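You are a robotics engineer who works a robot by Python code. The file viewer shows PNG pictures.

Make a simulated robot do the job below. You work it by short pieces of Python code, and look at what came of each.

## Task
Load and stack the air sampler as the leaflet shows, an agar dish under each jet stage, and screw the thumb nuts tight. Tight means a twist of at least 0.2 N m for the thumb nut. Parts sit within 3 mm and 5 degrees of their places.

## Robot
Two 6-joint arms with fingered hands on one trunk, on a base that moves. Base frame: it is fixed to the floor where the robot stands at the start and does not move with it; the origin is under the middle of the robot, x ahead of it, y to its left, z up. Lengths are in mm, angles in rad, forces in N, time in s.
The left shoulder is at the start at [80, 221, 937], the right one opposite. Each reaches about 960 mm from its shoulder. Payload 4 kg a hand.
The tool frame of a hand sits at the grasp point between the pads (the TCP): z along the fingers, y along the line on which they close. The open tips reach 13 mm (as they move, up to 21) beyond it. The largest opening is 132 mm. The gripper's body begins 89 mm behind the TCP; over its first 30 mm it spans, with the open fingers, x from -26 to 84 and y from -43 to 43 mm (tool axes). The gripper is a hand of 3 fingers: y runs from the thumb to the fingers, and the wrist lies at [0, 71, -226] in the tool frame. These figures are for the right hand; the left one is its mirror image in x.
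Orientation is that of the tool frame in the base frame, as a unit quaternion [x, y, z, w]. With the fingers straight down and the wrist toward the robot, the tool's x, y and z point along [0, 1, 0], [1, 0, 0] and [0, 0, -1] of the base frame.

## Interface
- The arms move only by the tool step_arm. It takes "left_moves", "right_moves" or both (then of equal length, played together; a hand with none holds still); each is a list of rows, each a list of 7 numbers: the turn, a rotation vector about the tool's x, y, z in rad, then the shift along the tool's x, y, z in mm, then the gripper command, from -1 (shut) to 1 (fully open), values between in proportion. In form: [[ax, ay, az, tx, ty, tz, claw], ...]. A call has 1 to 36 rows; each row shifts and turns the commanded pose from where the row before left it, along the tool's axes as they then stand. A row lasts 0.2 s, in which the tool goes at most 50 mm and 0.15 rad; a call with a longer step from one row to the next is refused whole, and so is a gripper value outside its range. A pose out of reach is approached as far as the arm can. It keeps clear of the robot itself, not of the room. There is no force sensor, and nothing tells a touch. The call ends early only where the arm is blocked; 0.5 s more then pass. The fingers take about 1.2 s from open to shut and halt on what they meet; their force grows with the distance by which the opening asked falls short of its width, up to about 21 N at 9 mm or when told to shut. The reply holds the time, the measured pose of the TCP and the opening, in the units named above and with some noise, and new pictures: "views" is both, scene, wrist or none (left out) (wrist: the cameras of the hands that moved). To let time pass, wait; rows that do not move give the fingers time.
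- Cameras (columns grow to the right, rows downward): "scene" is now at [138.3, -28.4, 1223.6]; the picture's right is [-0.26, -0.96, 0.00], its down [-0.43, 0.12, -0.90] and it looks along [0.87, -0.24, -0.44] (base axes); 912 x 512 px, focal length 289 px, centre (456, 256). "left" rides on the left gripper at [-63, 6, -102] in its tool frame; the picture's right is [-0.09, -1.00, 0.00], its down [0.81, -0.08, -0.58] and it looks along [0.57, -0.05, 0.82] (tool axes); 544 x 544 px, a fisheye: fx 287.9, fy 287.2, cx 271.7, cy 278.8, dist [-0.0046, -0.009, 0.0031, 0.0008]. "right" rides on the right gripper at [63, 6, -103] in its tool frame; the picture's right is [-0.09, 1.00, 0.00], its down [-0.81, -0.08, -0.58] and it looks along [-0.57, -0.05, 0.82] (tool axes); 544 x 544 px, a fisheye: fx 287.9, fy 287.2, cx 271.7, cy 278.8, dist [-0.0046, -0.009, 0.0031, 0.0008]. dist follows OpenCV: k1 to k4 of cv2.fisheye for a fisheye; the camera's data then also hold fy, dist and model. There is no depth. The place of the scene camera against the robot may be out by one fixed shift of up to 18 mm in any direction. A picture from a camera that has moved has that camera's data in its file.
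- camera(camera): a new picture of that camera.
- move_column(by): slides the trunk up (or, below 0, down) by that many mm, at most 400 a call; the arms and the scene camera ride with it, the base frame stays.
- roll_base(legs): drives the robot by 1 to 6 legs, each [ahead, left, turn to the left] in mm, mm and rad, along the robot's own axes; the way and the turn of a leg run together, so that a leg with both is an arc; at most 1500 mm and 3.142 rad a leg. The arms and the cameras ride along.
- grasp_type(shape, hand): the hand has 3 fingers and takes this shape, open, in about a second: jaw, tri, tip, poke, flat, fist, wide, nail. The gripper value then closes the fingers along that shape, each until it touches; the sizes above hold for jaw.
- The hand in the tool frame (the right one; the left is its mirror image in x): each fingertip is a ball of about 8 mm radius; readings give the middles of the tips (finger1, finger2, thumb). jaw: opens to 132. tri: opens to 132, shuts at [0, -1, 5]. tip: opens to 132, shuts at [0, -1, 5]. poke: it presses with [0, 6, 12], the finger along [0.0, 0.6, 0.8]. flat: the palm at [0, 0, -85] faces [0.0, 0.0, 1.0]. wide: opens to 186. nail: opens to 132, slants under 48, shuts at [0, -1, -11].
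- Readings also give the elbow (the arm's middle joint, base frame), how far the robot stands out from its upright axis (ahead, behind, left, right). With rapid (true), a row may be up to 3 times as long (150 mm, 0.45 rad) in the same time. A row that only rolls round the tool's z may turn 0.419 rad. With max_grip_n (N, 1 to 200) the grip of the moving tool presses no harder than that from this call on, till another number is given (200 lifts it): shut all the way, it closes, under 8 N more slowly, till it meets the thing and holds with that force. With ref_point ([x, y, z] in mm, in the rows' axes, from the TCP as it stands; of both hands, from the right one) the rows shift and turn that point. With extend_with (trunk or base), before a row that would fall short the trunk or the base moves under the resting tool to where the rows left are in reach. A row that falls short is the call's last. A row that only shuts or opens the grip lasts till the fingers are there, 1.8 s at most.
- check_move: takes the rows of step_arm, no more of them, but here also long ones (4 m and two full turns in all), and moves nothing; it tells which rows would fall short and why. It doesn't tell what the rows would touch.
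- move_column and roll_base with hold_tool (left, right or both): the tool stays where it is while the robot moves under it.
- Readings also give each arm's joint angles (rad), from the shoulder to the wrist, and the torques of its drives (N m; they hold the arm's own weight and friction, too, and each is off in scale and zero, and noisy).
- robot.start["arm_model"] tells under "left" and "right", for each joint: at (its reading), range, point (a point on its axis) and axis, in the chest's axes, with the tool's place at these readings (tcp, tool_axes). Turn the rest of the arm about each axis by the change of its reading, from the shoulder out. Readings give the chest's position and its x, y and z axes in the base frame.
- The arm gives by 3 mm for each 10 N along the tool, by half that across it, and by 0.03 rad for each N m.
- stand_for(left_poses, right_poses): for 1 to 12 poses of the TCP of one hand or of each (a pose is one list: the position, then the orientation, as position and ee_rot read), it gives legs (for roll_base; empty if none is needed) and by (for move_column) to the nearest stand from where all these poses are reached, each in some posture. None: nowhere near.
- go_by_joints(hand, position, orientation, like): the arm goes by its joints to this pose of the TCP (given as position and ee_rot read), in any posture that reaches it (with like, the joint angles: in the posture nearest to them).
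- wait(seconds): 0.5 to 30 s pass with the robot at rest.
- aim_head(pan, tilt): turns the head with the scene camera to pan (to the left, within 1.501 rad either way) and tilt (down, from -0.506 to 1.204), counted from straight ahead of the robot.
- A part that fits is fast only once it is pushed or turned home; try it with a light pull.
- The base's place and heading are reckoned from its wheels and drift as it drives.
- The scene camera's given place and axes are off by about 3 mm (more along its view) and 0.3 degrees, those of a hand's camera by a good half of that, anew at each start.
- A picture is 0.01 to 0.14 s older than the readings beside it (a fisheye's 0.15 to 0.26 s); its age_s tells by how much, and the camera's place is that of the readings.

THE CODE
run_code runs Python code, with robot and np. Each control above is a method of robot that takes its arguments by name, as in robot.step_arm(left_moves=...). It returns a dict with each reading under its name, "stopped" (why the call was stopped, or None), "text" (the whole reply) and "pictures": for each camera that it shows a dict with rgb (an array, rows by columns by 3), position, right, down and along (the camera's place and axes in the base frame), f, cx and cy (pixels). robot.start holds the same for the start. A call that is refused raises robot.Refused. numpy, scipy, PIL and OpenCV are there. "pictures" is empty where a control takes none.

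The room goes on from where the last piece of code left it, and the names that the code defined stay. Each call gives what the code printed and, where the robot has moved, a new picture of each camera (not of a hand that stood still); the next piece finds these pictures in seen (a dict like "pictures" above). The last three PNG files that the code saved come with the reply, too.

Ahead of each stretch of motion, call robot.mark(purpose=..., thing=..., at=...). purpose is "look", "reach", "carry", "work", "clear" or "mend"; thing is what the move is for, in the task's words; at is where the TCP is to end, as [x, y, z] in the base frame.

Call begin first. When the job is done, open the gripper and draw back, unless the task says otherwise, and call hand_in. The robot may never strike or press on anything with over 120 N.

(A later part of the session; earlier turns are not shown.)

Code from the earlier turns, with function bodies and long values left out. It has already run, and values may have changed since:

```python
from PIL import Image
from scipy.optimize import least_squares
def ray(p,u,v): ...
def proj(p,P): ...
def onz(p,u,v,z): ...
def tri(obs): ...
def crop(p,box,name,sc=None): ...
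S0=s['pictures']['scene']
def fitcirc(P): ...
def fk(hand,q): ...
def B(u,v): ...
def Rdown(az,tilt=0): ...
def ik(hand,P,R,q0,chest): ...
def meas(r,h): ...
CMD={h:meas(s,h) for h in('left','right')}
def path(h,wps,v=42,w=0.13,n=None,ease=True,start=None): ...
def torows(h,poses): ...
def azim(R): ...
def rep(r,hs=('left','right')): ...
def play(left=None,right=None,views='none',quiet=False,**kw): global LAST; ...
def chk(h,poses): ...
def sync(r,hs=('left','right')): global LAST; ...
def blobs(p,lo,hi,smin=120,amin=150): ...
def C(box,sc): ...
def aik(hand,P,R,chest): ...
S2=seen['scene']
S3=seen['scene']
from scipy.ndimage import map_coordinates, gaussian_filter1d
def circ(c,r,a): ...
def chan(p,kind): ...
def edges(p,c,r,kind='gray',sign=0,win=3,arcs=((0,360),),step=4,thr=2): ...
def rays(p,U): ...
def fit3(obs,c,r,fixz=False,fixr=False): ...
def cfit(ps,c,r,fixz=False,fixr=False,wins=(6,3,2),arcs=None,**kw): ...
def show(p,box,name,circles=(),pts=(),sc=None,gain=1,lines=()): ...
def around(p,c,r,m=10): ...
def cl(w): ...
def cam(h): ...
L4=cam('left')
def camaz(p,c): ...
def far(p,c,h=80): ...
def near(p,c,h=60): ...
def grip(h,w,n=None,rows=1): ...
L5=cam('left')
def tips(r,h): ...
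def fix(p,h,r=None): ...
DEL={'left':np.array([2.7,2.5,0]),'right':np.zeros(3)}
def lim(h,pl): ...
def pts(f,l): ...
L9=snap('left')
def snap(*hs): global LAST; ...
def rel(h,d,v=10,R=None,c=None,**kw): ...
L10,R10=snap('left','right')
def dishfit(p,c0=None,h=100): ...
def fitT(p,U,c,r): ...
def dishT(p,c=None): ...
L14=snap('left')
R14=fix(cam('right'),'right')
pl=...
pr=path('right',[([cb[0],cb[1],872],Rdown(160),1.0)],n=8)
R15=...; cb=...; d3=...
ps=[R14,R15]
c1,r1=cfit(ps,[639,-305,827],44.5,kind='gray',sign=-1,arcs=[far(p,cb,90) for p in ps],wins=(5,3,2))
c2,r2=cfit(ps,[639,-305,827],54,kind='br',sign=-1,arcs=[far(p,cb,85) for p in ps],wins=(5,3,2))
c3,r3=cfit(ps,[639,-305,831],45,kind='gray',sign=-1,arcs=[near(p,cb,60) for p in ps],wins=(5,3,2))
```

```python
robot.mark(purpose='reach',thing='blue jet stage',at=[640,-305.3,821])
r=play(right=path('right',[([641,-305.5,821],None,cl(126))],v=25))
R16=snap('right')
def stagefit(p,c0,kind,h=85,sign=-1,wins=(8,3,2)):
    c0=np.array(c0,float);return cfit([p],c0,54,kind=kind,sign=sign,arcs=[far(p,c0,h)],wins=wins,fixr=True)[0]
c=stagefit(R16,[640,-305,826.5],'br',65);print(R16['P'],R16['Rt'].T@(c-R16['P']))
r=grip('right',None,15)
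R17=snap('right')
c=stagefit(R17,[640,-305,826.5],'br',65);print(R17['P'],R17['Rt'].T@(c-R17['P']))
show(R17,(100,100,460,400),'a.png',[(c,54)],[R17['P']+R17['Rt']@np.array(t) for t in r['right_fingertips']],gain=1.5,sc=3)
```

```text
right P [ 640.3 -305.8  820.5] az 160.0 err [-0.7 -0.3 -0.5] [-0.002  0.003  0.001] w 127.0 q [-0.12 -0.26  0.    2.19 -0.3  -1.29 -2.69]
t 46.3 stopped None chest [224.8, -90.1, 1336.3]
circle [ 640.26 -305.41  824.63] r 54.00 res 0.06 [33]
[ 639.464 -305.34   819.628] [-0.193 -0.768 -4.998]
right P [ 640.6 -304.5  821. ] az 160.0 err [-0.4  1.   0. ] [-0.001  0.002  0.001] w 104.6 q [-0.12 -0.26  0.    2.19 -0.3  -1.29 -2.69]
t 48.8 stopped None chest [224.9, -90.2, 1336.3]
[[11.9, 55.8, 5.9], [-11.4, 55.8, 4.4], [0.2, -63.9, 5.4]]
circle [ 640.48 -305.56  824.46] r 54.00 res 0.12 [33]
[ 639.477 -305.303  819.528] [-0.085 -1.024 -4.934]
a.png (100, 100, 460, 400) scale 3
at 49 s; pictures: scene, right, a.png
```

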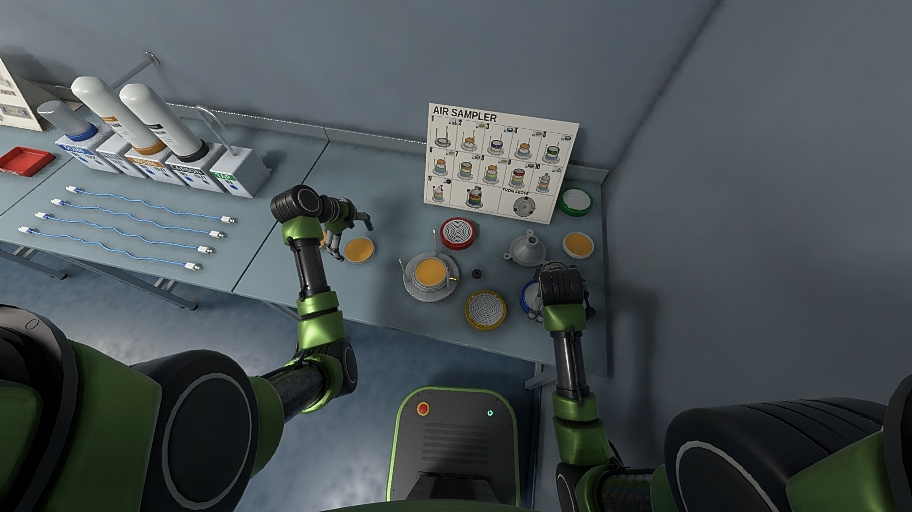

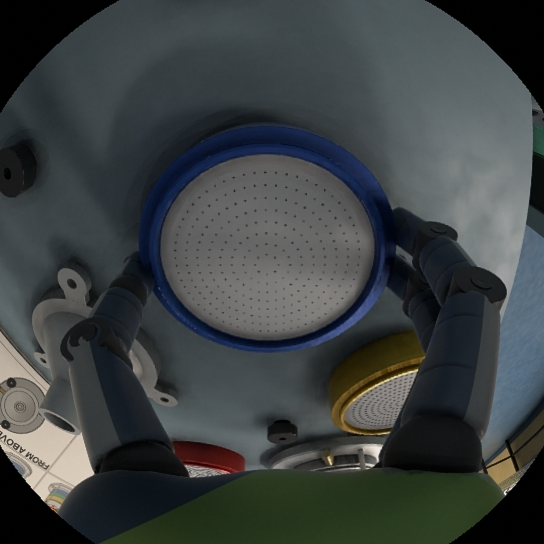

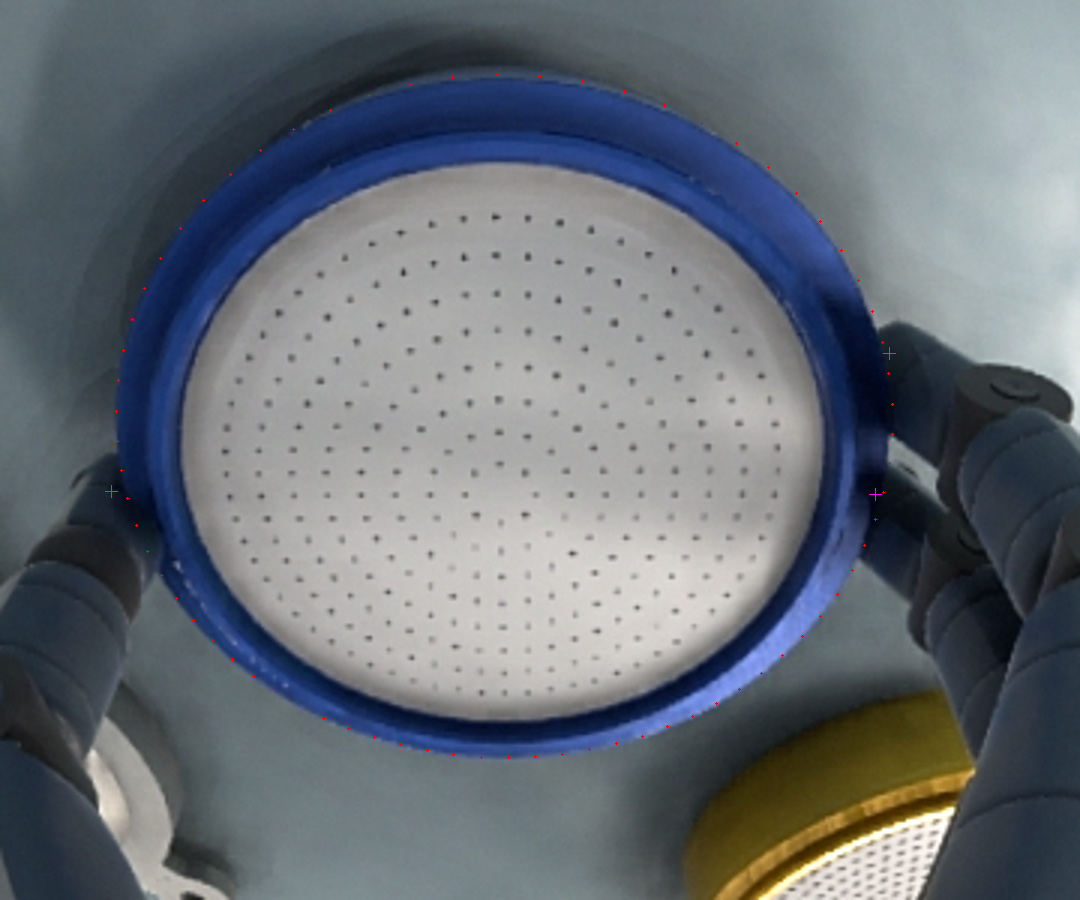

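```python
DEL['right']=np.array([-1.8,-1.9,0])
SEAT=np.array([700.2,-2.2])
Rp=Rdown(193);off=Rp@np.array([0,-3.3,0])
T=SEAT-off[:2];print(T)
pl=path('right',[([642,-303,850],None,None),([660,-245,935],Rdown(170),None),([680,-150,992],Rdown(182),None),([T[0]-1,T[1]-8,990],Rp,None),([T[0],T[1],950],None,None),([T[0],T[1],872],None,None)],v=36)
if lim('right',pl):
    robot.mark(purpose='carry',thing='blue jet stage',at=[float(T[0]),float(T[1]),849])
    r=play(right=pl);print(r['right_fingertips'])
    R18,L18=snap('right','left')
    def rimfit(p,h=85):
        c0=np.array([*SEAT,815.]);a=camaz(p,c0)
        return cfit([p],c0,79.0,kind='gray',sign=-1,arcs=[((a-h,a+h),)],wins=(10,4,2),fixr=True)[0]
    c=stagefit(R18,R18['P']+off+[0,0,5],'br',65);cB=rimfit(R18);print(R18['P'],R18['Rt'].T@(c-R18['P']),c-cB)
    show(R18,(100,50,460,400),'a.png',[(c,54),(cB,79)],sc=3)
    show(L18,(230,360,410,470),'b.png',[(c,54),(c-[0,0,24],54),([*SEAT,828.5],54)],sc=7)
```

```text
[696.985  -2.942]
qmin [-0.73 -0.25  0.    1.83 -0.32 -1.8  -2.86] qmax [-0.11  0.35  0.    2.36 -0.27 -1.34 -2.69]
every row is in reach
right P [697.   -4.2 871.8] az 193.1 err [ 0.015 -1.258 -0.2  ] [ 0.002 -0.001  0.001] w 104.6 q [-0.74  0.2   0.    1.84 -0.32 -1.41 -2.69]
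t 53.5 stopped None chest [226.9, -88.8, 1336.0]
[[11.9, 55.8, 5.9], [-12.1, 55.1, 5.0], [0.2, -63.9, 5.4]]
circle [699.23  -2.64 875.68] r 54.00 res 0.07 [33]
circle [700.42   0.91 813.41] r 79.00 res 0.13 [36]
[695.502  -4.89  871.582] [-1.337 -4.155 -4.082] [-1.196 -3.545 62.269]
a.png (100, 50, 460, 400) scale 3
b.png (230, 360, 410, 470) scale 7
at 54 s; pictures: scene, right, a.png, b.png
```

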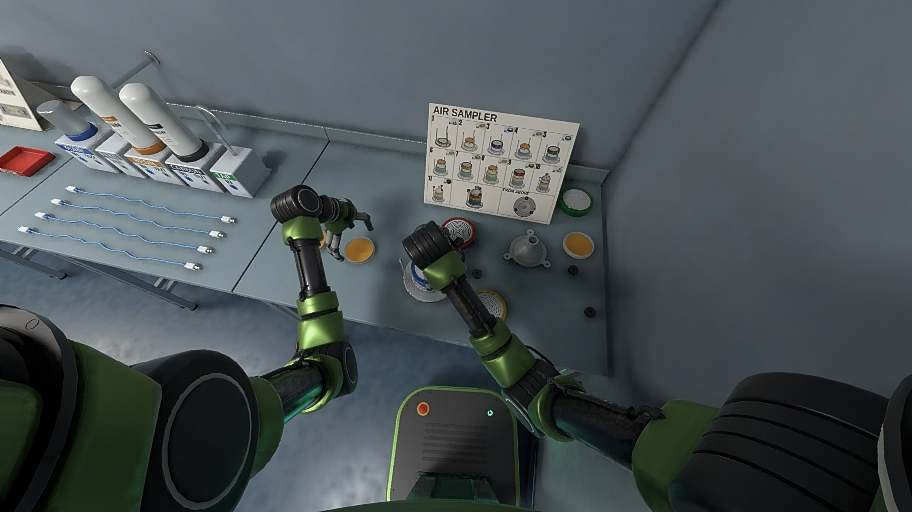

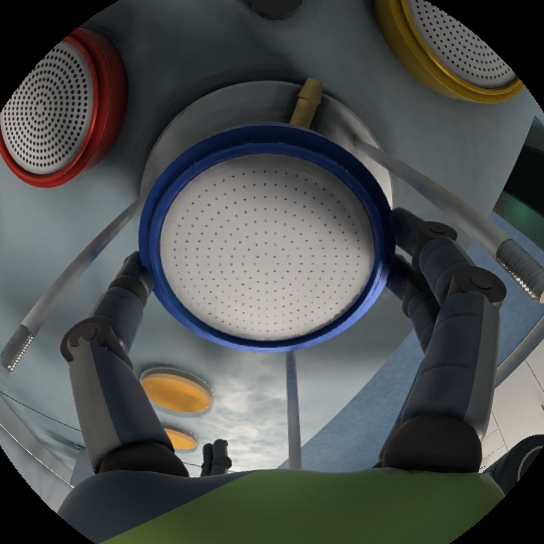

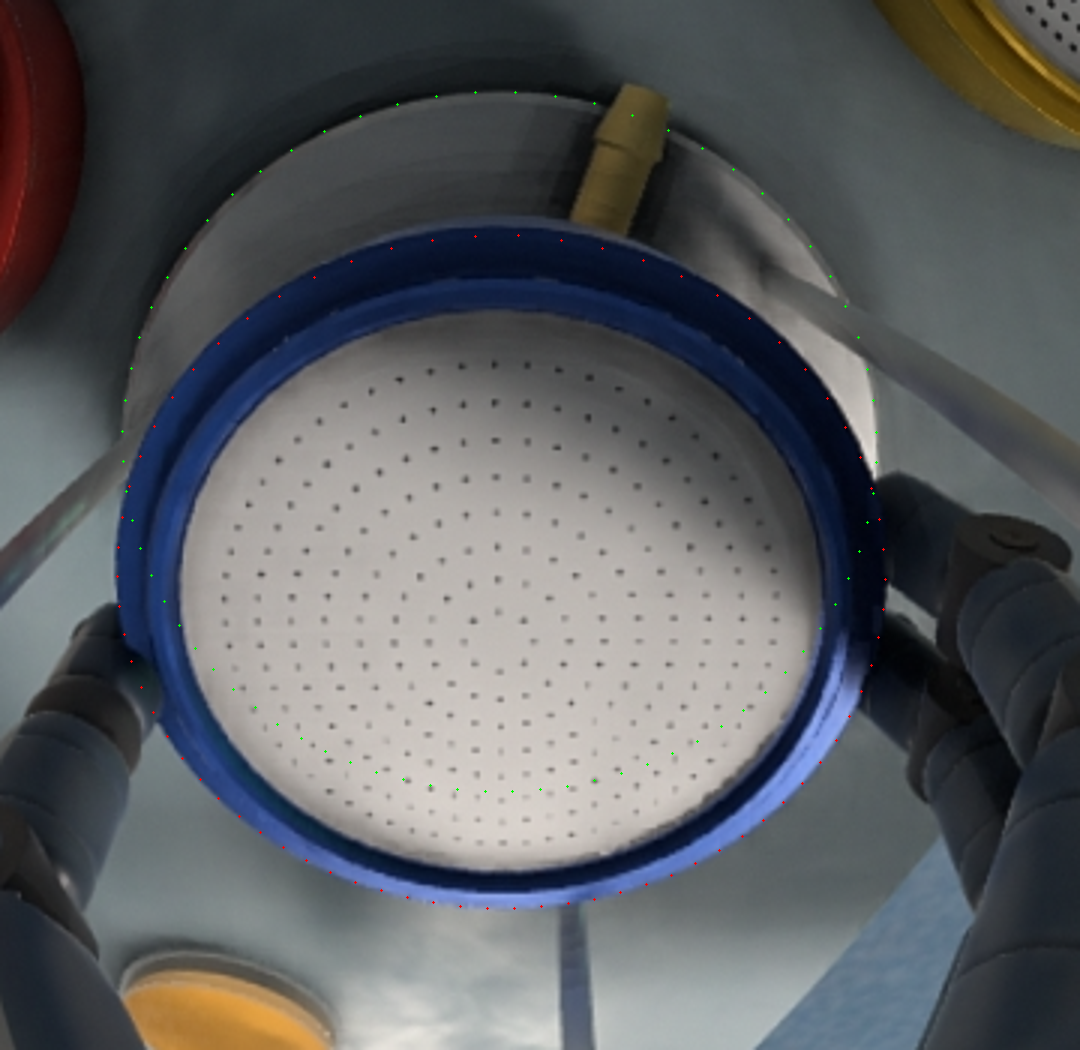

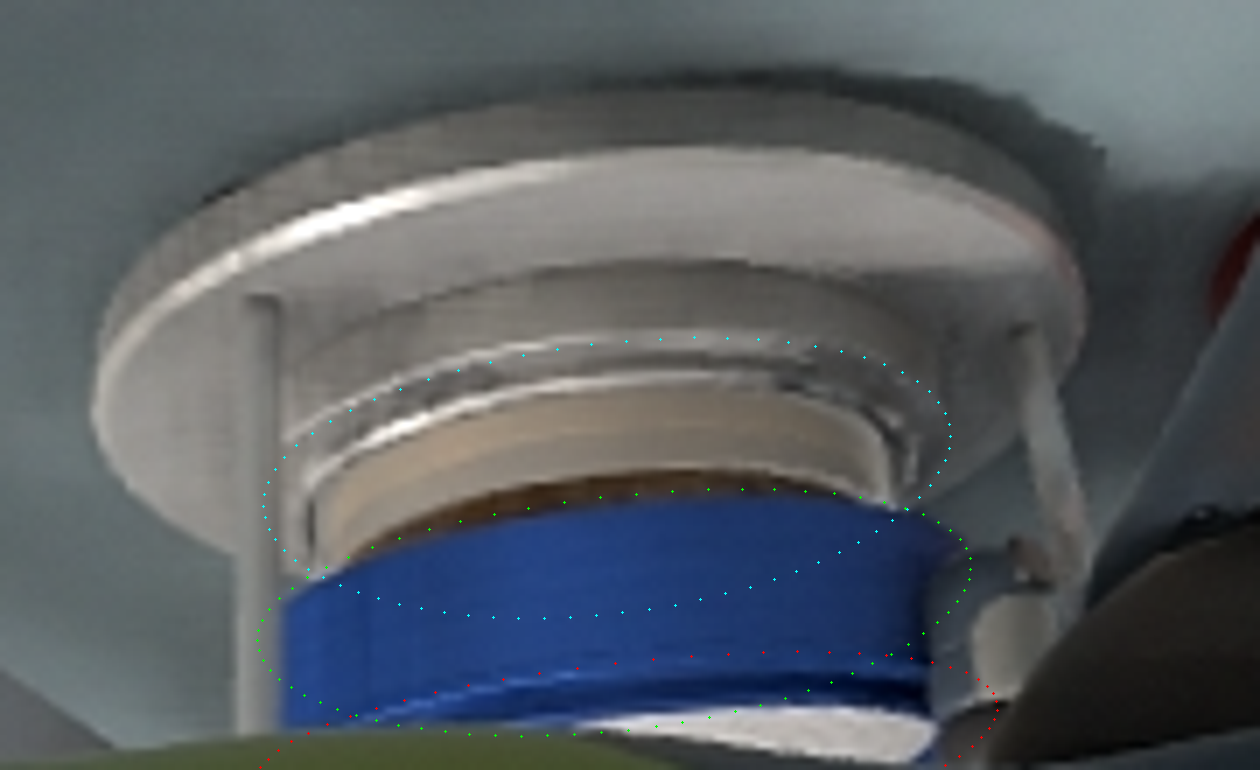

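```python
def gfit(p,sets,c,tilt=True,free=(),name=''):
    """sets: list of (U,r,h). common axis. free: indices whose radius is free"""
    O=np.array(p['position']);keep=[i for i,s_ in enumerate(sets) if len(s_[0])]
    D=np.vstack([rays(p,sets[i][0]) for i in keep]);ix=np.concatenate([[i]*len(sets[i][0]) for i in keep])
    r0=np.array([s_[1] for s_ in sets],float);hh=np.array([s_[2] for s_ in sets],float)[ix]
    def res(x):
        n=np.array([x[3],x[4],1.]) if tilt else np.array([0,0,1.]);n/=np.linalg.norm(n);rr=r0.copy();rr[list(free)]+=x[5:]
        cc=x[:3]+hh[:,None]*n;t=((cc-O)@n)/(D@n);P=O+D*t[:,None]
        return np.linalg.norm(P-cc,axis=1)-rr[ix]
    o=least_squares(res,[*c,0,0]+[0]*len(free),loss='cauchy',f_scale=.25);x=o.x
    print(name,x[:3].round(2),'tilt',np.degrees(x[3:5]).round(2),'dr',x[5:].round(2),'res',[(int((ix==i).sum()),round(float(np.median(o.fun[ix==i])),2),round(float(np.median(np.abs(o.fun[ix==i]))),2)) for i in keep],'inTool',(p['Rt'].T@(x[:3]-p['P'])).round(2));return x
RP,RI=44.5,45.0
def stageT(p,c,kind,free=(),tilt=True,pk=None):
    c=np.array(c,float);a=camaz(p,c)
    for w in (6,3):
        Uo=edges(p,c,54,kind=kind,sign=-1,arcs=((a+30,a+68),(a-68,a-30),(a+112,a+135),(a-135,a-112)),win=w,step=2)
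        Up=edges(p,c,RP,kind='sat',sign=1,arcs=((a+95,a+265),),win=w,step=3)
        Ui=edges(p,c+[0,0,4],RI,kind='sat',sign=1,arcs=((a-60,a+60),),win=w,step=3)
        if w==3: x=gfit(p,[(Uo,54,0),(Up,RP,0),(Ui,RI,4)],c,tilt,free,'stage')
        else:
            import io,contextlib
            with contextlib.redirect_stdout(io.StringIO()): c=gfit(p,[(Uo,54,0),(Up,RP,0),(Ui,RI,4)],c,False,free)[:3]
    return x
R15=fix(dict(R15,position=R15['position']-R15['Rt']@[-1.8,.5,0]),'right');R16=fix(dict(R16,position=R16['position']-R16['Rt']@[-1.8,.5,0]),'right');R17=fix(dict(R17,position=R17['position']-R17['Rt']@[-1.8,.5,0]),'right')
for p,c0 in((R15,[642,-306,825]),(R16,[642.4,-306,824.6]),(R17,[642.5,-306.3,824.5]),(R18,[699,-3,876])):
    stageT(p,c0,'br',free=(1,2),tilt=False);stageT(p,c0,'br',free=(1,2))
```

```text
stage [ 642.03 -306.24  825.38] tilt [ 220.11 -350.86] dr [ 0.11 -0.53] res [(62, -0.0, 0.06), (57, -0.01, 0.09), (40, -0.02, 0.15)] inTool [ 0.44 -5.7  45.79]
stage [ 641.99 -306.44  824.89] tilt [-0.39 -1.14] dr [ 0.14 -0.85] res [(62, -0.0, 0.07), (57, -0.01, 0.06), (40, 0.01, 0.07)] inTool [ 0.65 -5.73 46.28]
stage [ 642.91 -305.84  824.35] tilt [ -25322.92 -408817.75] dr [ 0.09 -0.28] res [(62, 0.02, 0.09), (57, 0.0, 0.07), (36, -0.02, 0.19)] inTool [-0.7  -3.41 -4.72]
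stage [ 642.93 -306.06  824.03] tilt [-0.12 -0.76] dr [ 0.13 -0.62] res [(62, 0.0, 0.08), (57, -0.0, 0.07), (36, 0.01, 0.14)] inTool [-0.5 -3.5 -4.4]
stage [ 643.11 -306.04  824.22] tilt [647255.77  44092.58] dr [ 0.14 -0.26] res [(62, 0.01, 0.09), (57, 0.01, 0.08), (35, 0.0, 0.19)] inTool [-0.54 -3.66 -4.7 ]
stage [ 643.14 -306.29  823.85] tilt [-0.14 -0.88] dr [ 0.19 -0.63] res [(62, -0.0, 0.07), (57, 0.0, 0.05), (35, -0.0, 0.15)] inTool [-0.31 -3.77 -4.32]
stage [699.25  -3.4  876.17] tilt [-248.72  -30.58] dr [ 0.37 -0.01] res [(62, 0.0, 0.06), (57, 0.01, 0.13), (37, -0.07, 0.25)] inTool [-0.59 -4.01 -4.58]
stage [699.31  -3.73 875.54] tilt [ 0.22 -1.49] dr [ 0.37 -0.62] res [(62, -0.0, 0.1), (57, -0.01, 0.08), (37, 0.02, 0.11)] inTool [-0.25 -3.98 -3.95]
at 54 s; pictures: none, as the robot has not moved
```

```python
RP,RI=44.65,44.7
def rodedges(p,xy,z0,z1,rr=2.75,win=5,n=24):
    """returns list of (bearing centre, half width angle) samples"""
    O=np.array(p['position']);d=np.array(xy)-O[:2];L=np.linalg.norm(d);b0=np.arctan2(d[1],d[0])
    I=p['rgb'].astype(float);zs=np.linspace(z0,z1,n);off=np.arange(-rr-win-1,rr+win+1,.1)
    prof=[]
    for z in zs:
        b=b0+off/L;P=np.c_[O[0]+L*np.cos(b),O[1]+L*np.sin(b),np.full(len(b),z)];U=proj(p,P)
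        v=np.stack([map_coordinates(I[...,k],[U[:,1],U[:,0]],order=3,prefilter=False,mode='nearest') for k in range(3)],1)
        prof.append(v)
    prof=np.array(prof);g=np.linalg.norm(np.gradient(prof,axis=1),axis=2);g=g/(g.max(1,keepdims=True)+1e-6);G=g.mean(0)
    best=max(((G[i]*G[j],i,j) for i in range(5,len(off)-5) for j in range(i+int((2*rr-1.3)*10),min(len(off)-5,i+int((2*rr+1.3)*10)))))
    _,i,j=best;return b0+(off[i]+off[j])/2/L,(off[j]-off[i]),prof
PHI=np.radians(-10.5);RR=70.
def rodxy(c,phi=None,R=None):
    phi=PHI if phi is None else phi;R=R or RR
    return [np.array(c[:2])+R*np.array([np.cos(phi+k*2*np.pi/3),np.sin(phi+k*2*np.pi/3)]) for k in range(3)]  # B, L, R
def rodfit(p,c,zr,name=None,R=None):
    O=np.array(p['position']);bs=[];ims=[]
    for xy,(z0,z1) in zip(rodxy(c),zr):
        b,w,pr=rodedges(p,xy,z0,z1);bs.append(b);ims.append(pr);print('  w %.1f'%w,end='')
    def res(x): return [np.angle(np.exp(1j*(np.arctan2(*(q-O[:2])[::-1])-b))) for q,b in zip(rodxy(x[:2],x[2],R),bs)]
    o=least_squares(res,[c[0],c[1],PHI]);print('  rods centre',o.x[:2].round(2),'phi %.2f'%np.degrees(o.x[2]))
    if name: Image.fromarray(np.clip(np.vstack(ims),0,255).astype(np.uint8)).resize((900,600)).save(name)
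    return o.x
for p in (L9,L10,L14):
    cfit([p],[700,-2.3,829],54.1,kind='gray',sign=-1,arcs=[((-30,140),)],wins=(3,2),fixr=True);rimfit(p)
    rodfit(p,[700.3,-2.2],[(840,915),(840,915),(865,935)],'a.png')
rodfit(R18,[700.4,0],[(850,915),(870,935),(840,915)],'b.png')
x=stageT(R18,[699,-3,876],'br',tilt=False)
```

```text
circle [700.63  -1.55 829.99] r 54.10 res 0.08 [42]
circle [700.65  -1.69 816.2 ] r 79.00 res 0.05 [36]
  w 6.1  w 5.8  w 6.0  rods centre [699.75  -3.  ] phi -9.67
circle [699.13  -2.52 828.65] r 54.10 res 0.08 [41]
circle [699.07  -2.59 815.27] r 79.00 res 0.08 [41]
  w 6.0  w 5.7  w 5.9  rods centre [697.58  -3.97] phi -9.23
circle [700.84  -2.31 829.23] r 54.10 res 0.05 [41]
circle [700.73  -2.51 815.72] r 79.00 res 0.05 [40]
  w 5.9  w 5.8  w 6.0  rods centre [699.08  -3.41] phi -9.03
  w 5.7  w 5.7  w 5.8  rods centre [701.4    3.11] phi -8.65
stage [699.21  -3.45 876.33] tilt [0. 0.] dr [] res [(62, -0.07, 0.09), (57, 0.1, 0.15), (40, 0.18, 0.42)] inTool [-0.55 -3.96 -4.74]
at 54 s; pictures: a.png, b.png
```

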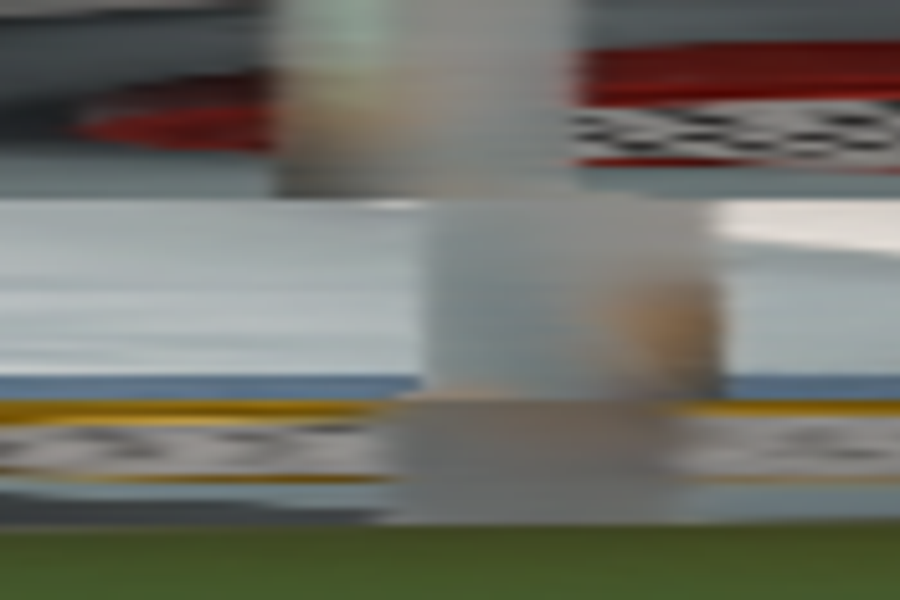

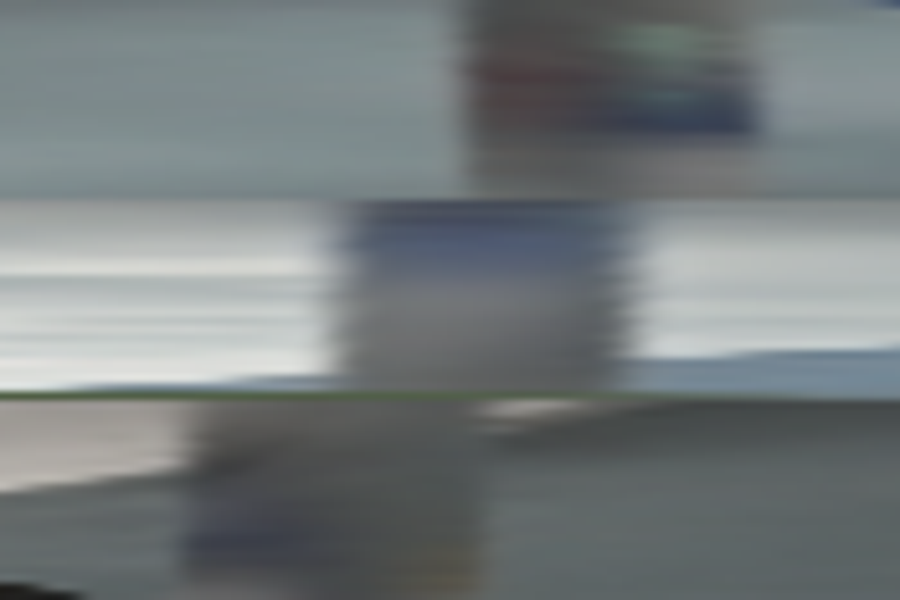

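```python
RR=68.;PHI=np.radians(-9.2)
P0=CMD['right'][0]
r=play(right=path('right',[(P0+[1.8,4.5,-4],None,None),(P0+[1.8,4.5,-18],None,None)],v=7))
R19,L19=snap('right','left')
x=stageT(R19,R19['P']+R19['Rt']@[-.55,-4,-4.7],'br',tilt=False);cB=rimfit(R19);rodfit(R19,cB,[(850,915),(870,915),(840,915)])
print('stage-rim',x[:3]-cB)
show(L19,(230,360,410,470),'b.png',[(x[:3]-[0,0,24],54),([*SEAT,828.5],54)],sc=7)
```

```text
right P [699.4   0.7 855.2] az 193.1 err [ 0.615 -0.858  1.2  ] [ 0.002 -0.001  0.001] w 104.6 q [-0.74  0.2   0.    1.79 -0.33 -1.36 -2.67]
t 55.2 stopped None chest [226.9, -88.8, 1336.0]
stage [701.22   2.64 858.74] tilt [0. 0.] dr [] res [(62, -0.08, 0.12), (57, 0.1, 0.16), (40, 0.2, 0.46)] inTool [-0.53 -3.99 -4.79]
circle [700.59   1.68 813.8 ] r 79.00 res 0.14 [36]
  w 5.8  w 5.8  w 5.6  rods centre [700.69   1.8 ] phi -9.56
stage-rim [ 0.628  0.96  44.943]
b.png (230, 360, 410, 470) scale 7
at 56 s; pictures: scene, right, b.png
```

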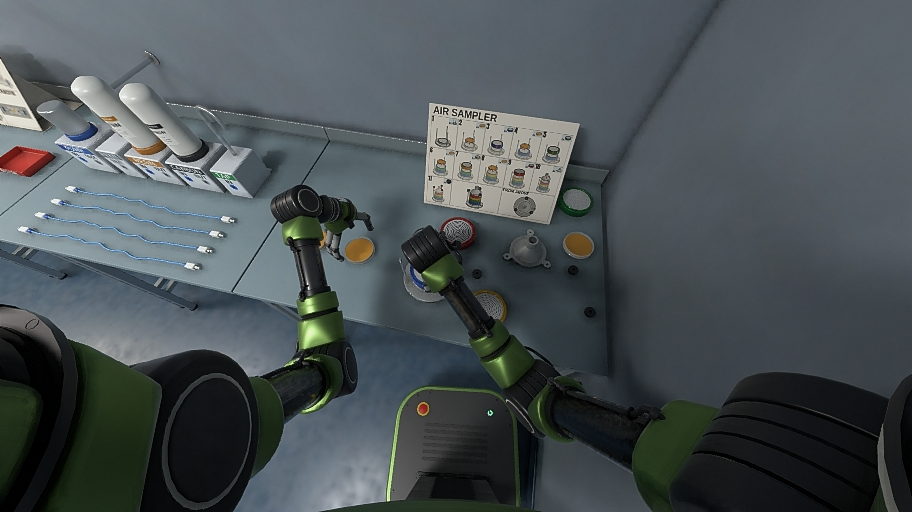

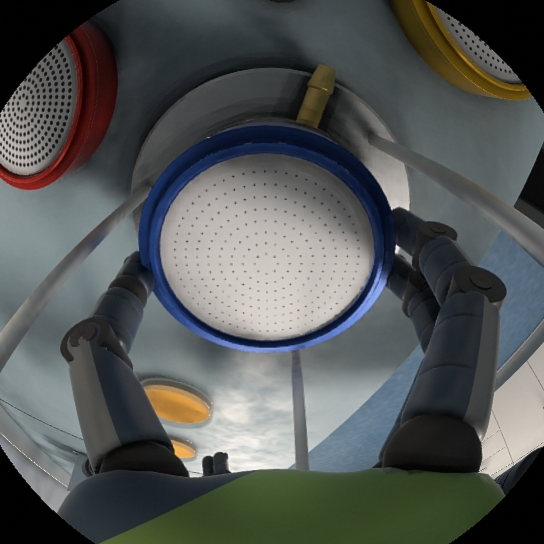

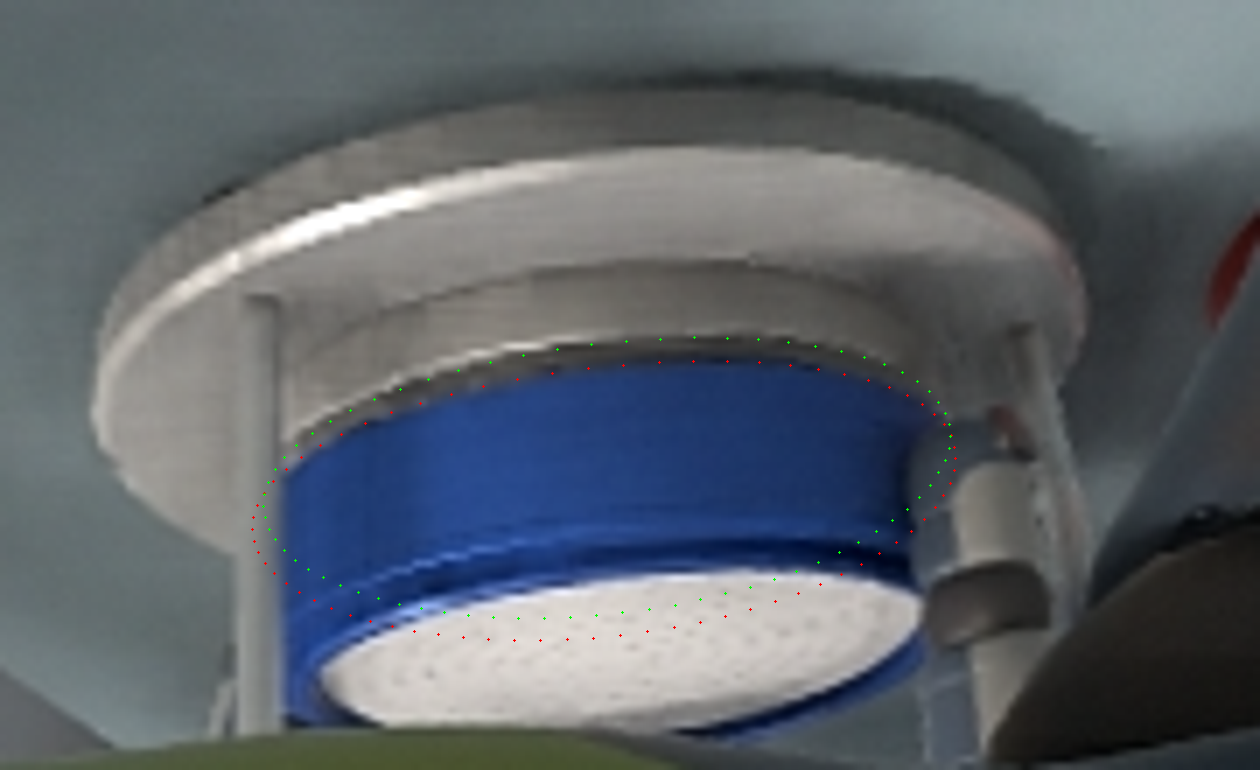

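```python
P0=CMD['right'][0]
r=play(right=path('right',[(P0+[-.6,-.9,-2],None,None),(P0+[-.6,-.9,-8.3],None,None)],v=3.5));print(r['right_fingertips'],r['right_joint torques'])
R20,L20=snap('right','left')
x=stageT(R20,R20['P']+R20['Rt']@[-.55,-4,-4.7],'br',tilt=False);cB=rimfit(R20);rodfit(R20,cB,[(850,915),(870,915),(840,915)])
print('stage-rim',x[:3]-cB)
show(L20,(230,360,410,470),'b.png',sc=7)
```

```text
right P [699.3   0.7 849.6] az 193.1 err [1.115 0.042 3.9  ] [0.003 0.    0.001] w 103.9 q [-0.74  0.2   0.    1.78 -0.33 -1.35 -2.66]
t 56.7 stopped None chest [226.4, -88.9, 1336.2]
[[11.9, 55.8, 5.9], [-12.1, 55.1, 5.0], [0.2, -63.9, 5.4]] [-1.29, 11.84, 0.54, 4.62, -0.02, 0.46, -0.13]
stage [700.23   1.19 853.31] tilt [0. 0.] dr [] res [(62, -0.07, 0.11), (57, 0.07, 0.1), (39, -0.02, 0.24)] inTool [-0.41 -3.76 -5.14]
circle [699.64   0.59 814.25] r 79.00 res 0.11 [38]
  w 5.8  w 5.7  w 5.4  rods centre [700.31   0.77] phi -9.29
stage-rim [ 0.581  0.608 39.061]
b.png (230, 360, 410, 470) scale 7
at 57 s; pictures: scene, right, b.png
```

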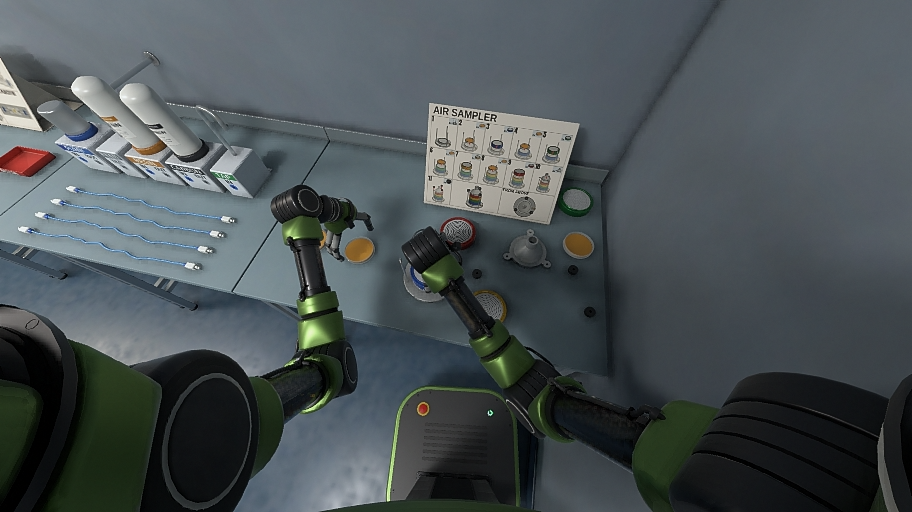

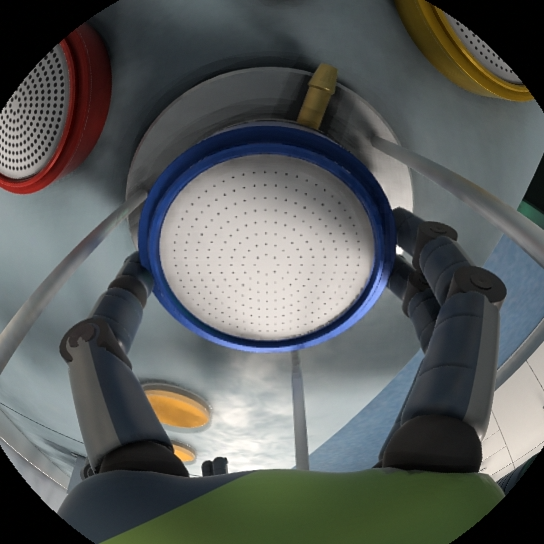

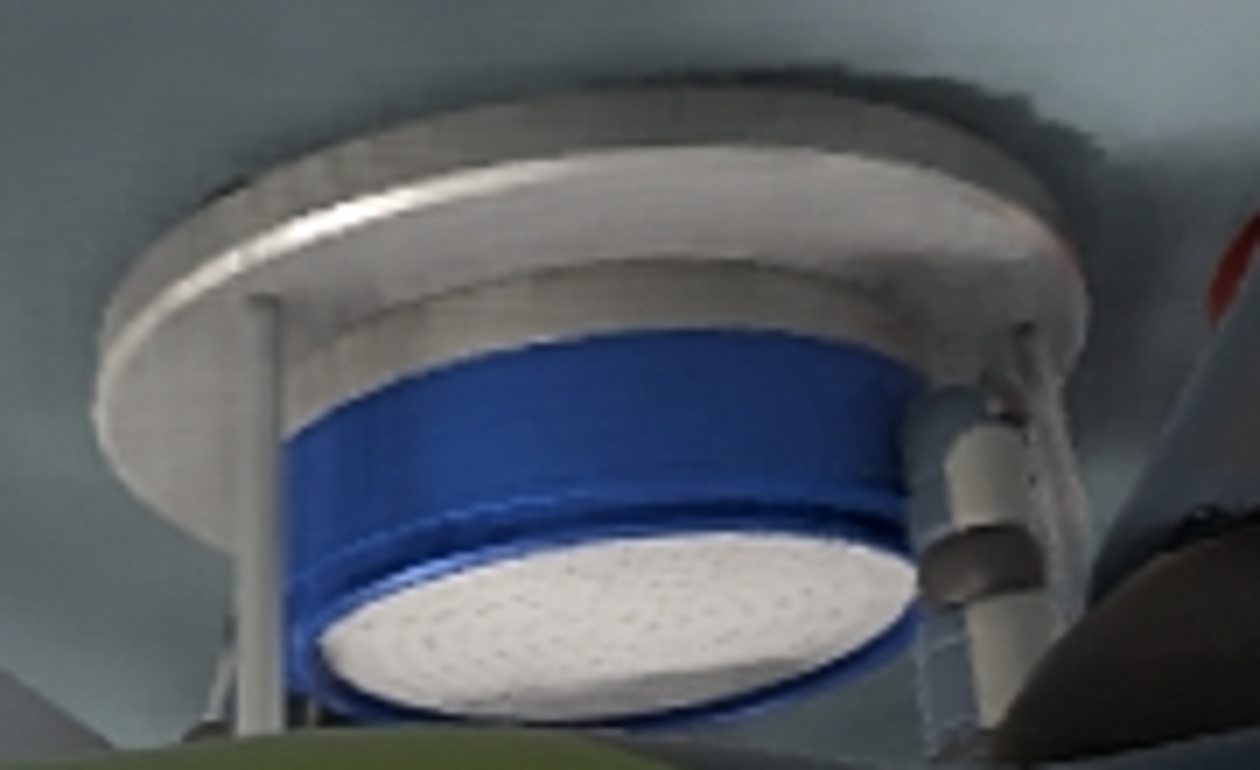

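```python
S4=seen['scene']
for n,a,b,c in [('TR',(492.3,167.3),(484.5,275.5),(578.5,123)),('BR',(495,260),(487.5,354.5),(550,223.5)),('TL',(356.8,168.6),(373,279.5),(429,103.5)),('BL',(359,266),(375,362),(423,203))]:
    X,e=tri([(S0,*a),(S2,*b)]);X2,e2=tri([(S0,*a),(S2,*b),(S4,*c)]);print(n,X.round(),e,X2.round(),e2)
for n,uv,z in [('green',(576,200.5),828),('d4',(578,243.5),812),('yel',(486,309),828),('red',(458,231),828),('cone',(527,250),810),('n2',(590,311),818),('n3',(572.5,269.5),818),('n1',(476.5,273),818),('tblBR',(606,180),802),('tblFR',(607,372),802)]:
    print(n,onz(S3,*uv,z).round())
crop(S4,(500,100,640,290),'a.png',6)
show(R14,(0,190,130,380),'b.png',sc=5,gain=1.3)
```

```text
TR [1034. -390. 1069.] [array([-1.1, -0. ]), array([0.9, 0.1])] [1038. -390. 1068.] [array([-1.7,  0. ]), array([ 0.4, -0.2]), array([1.2, 0.7])]
BR [ 892. -361.  808.] [array([-0.7, -0.1]), array([0.5, 0.1])] [ 898. -365.  804.] [array([-0.2,  0.1]), array([ 1. , -0.5]), array([-1.1,  0.2])]
TL [1116.   25. 1070.] [array([-0.1,  0. ]), array([0., 0.])] [1110.   24. 1071.] [array([ 0.2, -0. ]), array([0.3, 0.6]), array([-0.6, -0.9])]
BL [972.  53. 803.] [array([-0.1,  0. ]), array([0., 0.])] [967.  52. 806.] [array([-0. , -0.1]), array([0.2, 0.5]), array([-0.1, -0.4])]
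green [ 979. -458.  828.]
d4 [ 821. -444.  812.]
yel [ 592. -157.  828.]
red [840. -73. 828.]
cone [ 792. -285.  810.]
n2 [ 602. -438.  818.]
n3 [ 726. -410.  818.]
n1 [ 703. -131.  818.]
tblBR [1102. -594.  802.]
tblFR [ 451. -458.  802.]
a.png (500, 100, 640, 290) scale 6
b.png (0, 190, 130, 380) scale 5
at 57 s; pictures: a.png, b.png
```

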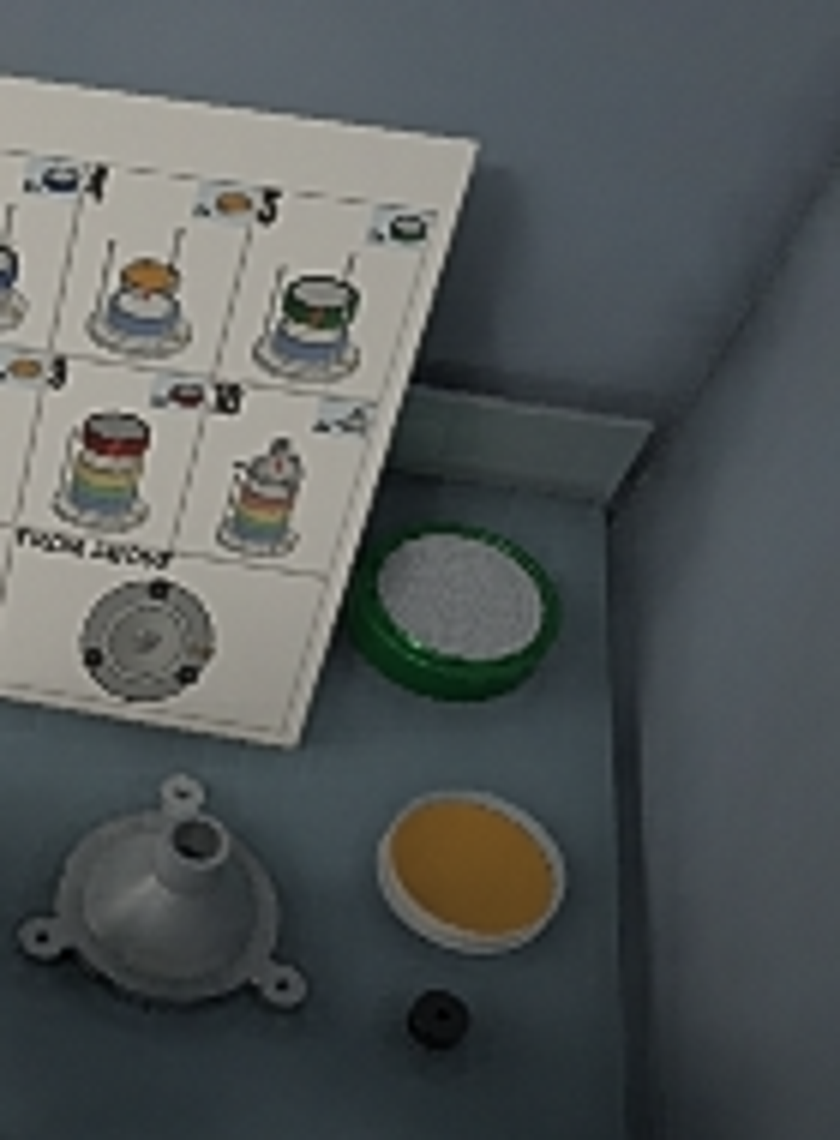

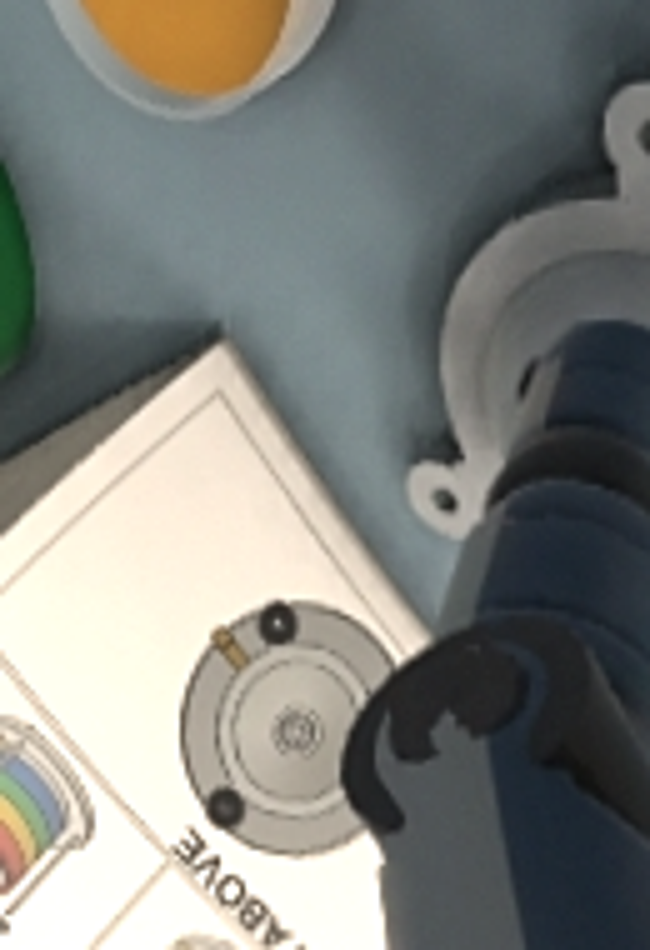

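```python
robot.mark(purpose='clear',thing='blue jet stage',at=[700,-30,990])
P0=CMD['right'][0]
r=play(right=[(P0+[0,0,2.5],CMD['right'][1],cl(126))]*3)
R21=snap('right')
x=stageT(R21,x[:3],'br',tilt=False);cB=rimfit(R21);print('stage-rim',x[:3]-cB)
P0=CMD['right'][0]
pr=path('right',[(P0+[0,0,60],None,None),(P0+[2,-4,130],None,None),([740,-150,995],Rdown(182),None),([830,-370,975],Rdown(160),1.0),([950,-447,920],Rdown(156),None),([986,-456,875],None,None)],v=42)
pl=path('left',[([778.2,225.7,815.3],None,None)],v=18)
if lim('right',pr):
    robot.mark(purpose='reach',thing='agar dish',at=[778,226,817])
    r=play(left=pl,right=pr)
    L22,R22=snap('left','right');c=dishfit(L22,[777.5,225.7,809]);print(L22['P'],L22['Rt'].T@(c-L22['P']))
    cg=stageT(R22,stagefit(R22,[986,-456,825],'gr',wins=(14,6,3)),'gr',tilt=False)
```

```text
right P [699.5   0.4 849.3] az 193.0 err [ 1.315 -0.258  1.1  ] [ 0.    -0.003 -0.   ] w 126.8 q [-0.74  0.19  0.    1.78 -0.33 -1.35 -2.66]
t 58.3 stopped None chest [226.1, -88.5, 1336.1]
stage [699.89   2.15 851.78] tilt [0. 0.] dr [] res [(62, -0.1, 0.1), (57, 0.08, 0.12), (39, 0.02, 0.24)] inTool [-0.75 -3.8  -5.41]
circle [699.38   1.52 812.6 ] r 79.00 res 0.16 [40]
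stage-rim [ 0.507  0.622 39.181]
qmin [-0.73  0.21  0.    0.95 -0.32 -1.75 -2.96] qmax [ 0.19  0.76  0.    2.13 -0.15 -1.03 -2.68]
every row is in reach
left P [777.6 224.  816.5] az 145.0 err [-0.6 -1.7  1.2] [-0.002  0.004  0.   ] w 103.5 q [ 0.33  0.16  0.    1.73  0.55 -1.44  2.26]
right P [ 986.3 -459.6  874.7] az 156.2 err [ 0.3 -3.6 -0.3] [0.003 0.002 0.003] w 131.8 q [ 0.18  0.75  0.    0.97 -0.17 -1.04 -2.88]
t 63.4 stopped None chest [227.5, -91.4, 1336.5]
circle [777.78 225.43 809.56] r 41.70 res 0.06 [50]
[777.472 224.268 816.757] [-1.131  0.42   7.199]
circle [ 998.21 -457.79  825.89] r 54.00 res 0.08 [43]
stage [ 998.27 -457.66  826.04] tilt [0. 0.] dr [] res [(62, -0.05, 0.08), (57, 0.07, 0.12), (41, 0.06, 0.16)] inTool [ -4.88 -12.3   48.21]
at 64 s; pictures: scene, right, left
```

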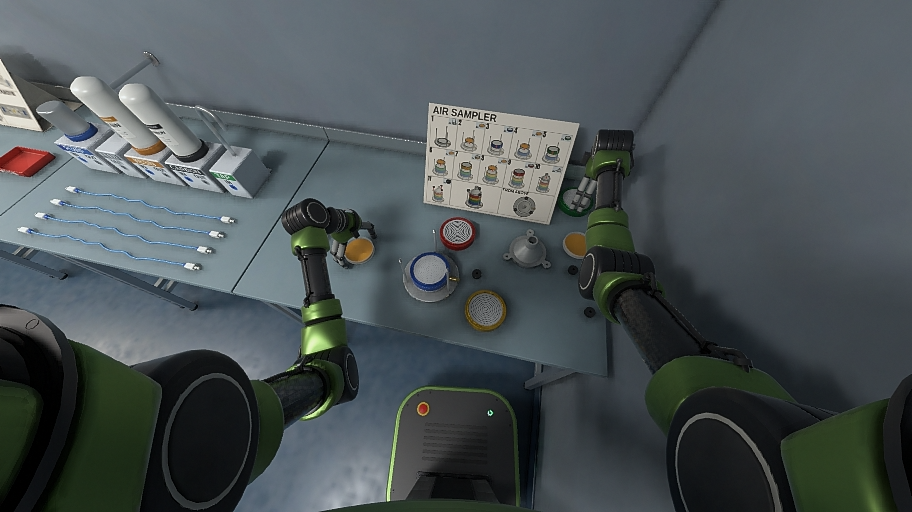

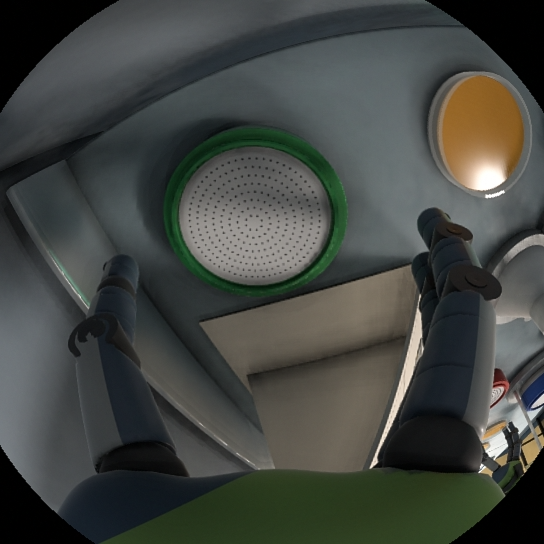

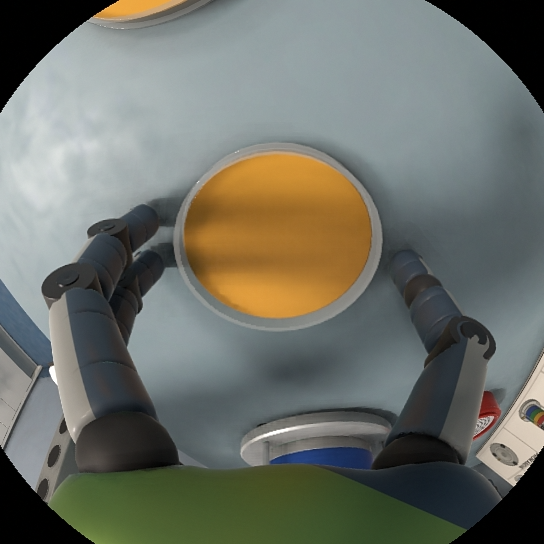

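```python
r=grip('left',None,8)
T=np.array([701.5,-1.0])
pl=path('left',[([778,224,845],None,None),([762,185,945],None,None),([730,105,992],None,None),([T[0]+1,T[1]+8,990],None,None),([T[0],T[1],950],None,None),([T[0],T[1],880],None,None)],v=36)
pr=path('right',[([998,-454.8,850],None,None),([998.3,-455,821],None,cl(126))],v=14)
if lim('left',pl) and lim('right',pr):
    robot.mark(purpose='carry',thing='agar dish',at=[701,-2,870])
    r=play(left=pl,right=pr)
    L23,R23=snap('left','right');x=dishT(L23);cB=rimfit(L23)
    rodfit(L23,cB,[(850,915),(850,915),(880,925)])
    def nearstage(p,z,kind,h=75):
        c0=np.array([*SEAT,z]);return cfit([p],c0,54,kind=kind,sign=-1,arcs=[[(camaz(p,c0)+30,camaz(p,c0)+h),(camaz(p,c0)-h,camaz(p,c0)-30)]],wins=(10,4,2),fixz=True,fixr=True,step=2)[0]
    cS=nearstage(L23,cB[2]+39.1,'br')
    print('dish-rim',x[:3]-cB,'stage-rim',cS-cB)
    cg=stageT(R23,cg[:3],'gr',tilt=False)
    show(L23,(130,60,420,350),'a.png',[(cS,54),(cS+[0,0,4],45),(x[:3]-[0,0,9],44)],sc=4)
```

```text
left P [777.8 223.9 816.6] az 145.0 err [-0.4 -1.8  1.3] [-0.002  0.004  0.   ] w 82.2 q [ 0.33  0.16  0.    1.73  0.55 -1.44  2.26]
t 65.3 stopped None chest [227.7, -91.5, 1336.5]
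[[-12.4, 51.2, 4.7], [12.2, 50.1, 5.7], [0.7, -48.8, 4.0]]
qmin [-0.26 -0.    0.    1.75  0.23 -1.83  2.29] qmax [ 0.32  0.23  0.    2.28  0.54 -1.44  2.9 ]
every row is in reach
qmin [ 0.18  0.76  0.    0.67 -0.21 -1.01 -2.86] qmax [ 0.18  0.82  0.    0.93 -0.18 -0.82 -2.81]
every row is in reach
left P [702.3  -1.4 881.2] az 145.0 err [ 0.8 -0.4  1.2] [-0.002  0.004  0.   ] w 81.7 q [-0.25 -0.    0.    2.13  0.22 -1.46  2.84]
right P [ 998.2 -455.5  821.6] az 156.2 err [-0.1 -0.5  0.6] [0.003 0.002 0.003] w 125.3 q [ 0.17  0.82  0.    0.7  -0.2  -0.84 -2.82]
t 69.4 stopped None chest [227.2, -92.1, 1335.7]
circle [700.2    0.17 873.88] r 41.70 res 0.06 [50]
tiltfit [700.29   0.04 873.83] tilt deg 0.32 toward az 327 res 0.04
  full [700.33   0.19 874.04] tilt [ 0.29 -0.  ] res 0.12 rel TCP [-0.77  1.96 -7.36]
circle [700.02  -1.61 815.77] r 79.00 res 0.04 [40]
  w 5.8  w 5.8  w 5.7  rods centre [699.82  -1.37] phi -9.46
circle [701.01  -0.86 854.87] r 54.00 res 0.15 [46]
dish-rim [ 0.307  1.8   58.271] stage-rim [ 0.985  0.745 39.1  ]
stage [ 999.65 -458.26  822.8 ] tilt [0. 0.] dr [] res [(62, -0.03, 0.09), (57, 0.03, 0.09), (38, -0.05, 0.22)] inTool [ 1.89 -3.54 -3.6 ]
a.png (130, 60, 420, 350) scale 4
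at 70 s; pictures: scene, right, left, a.png
```

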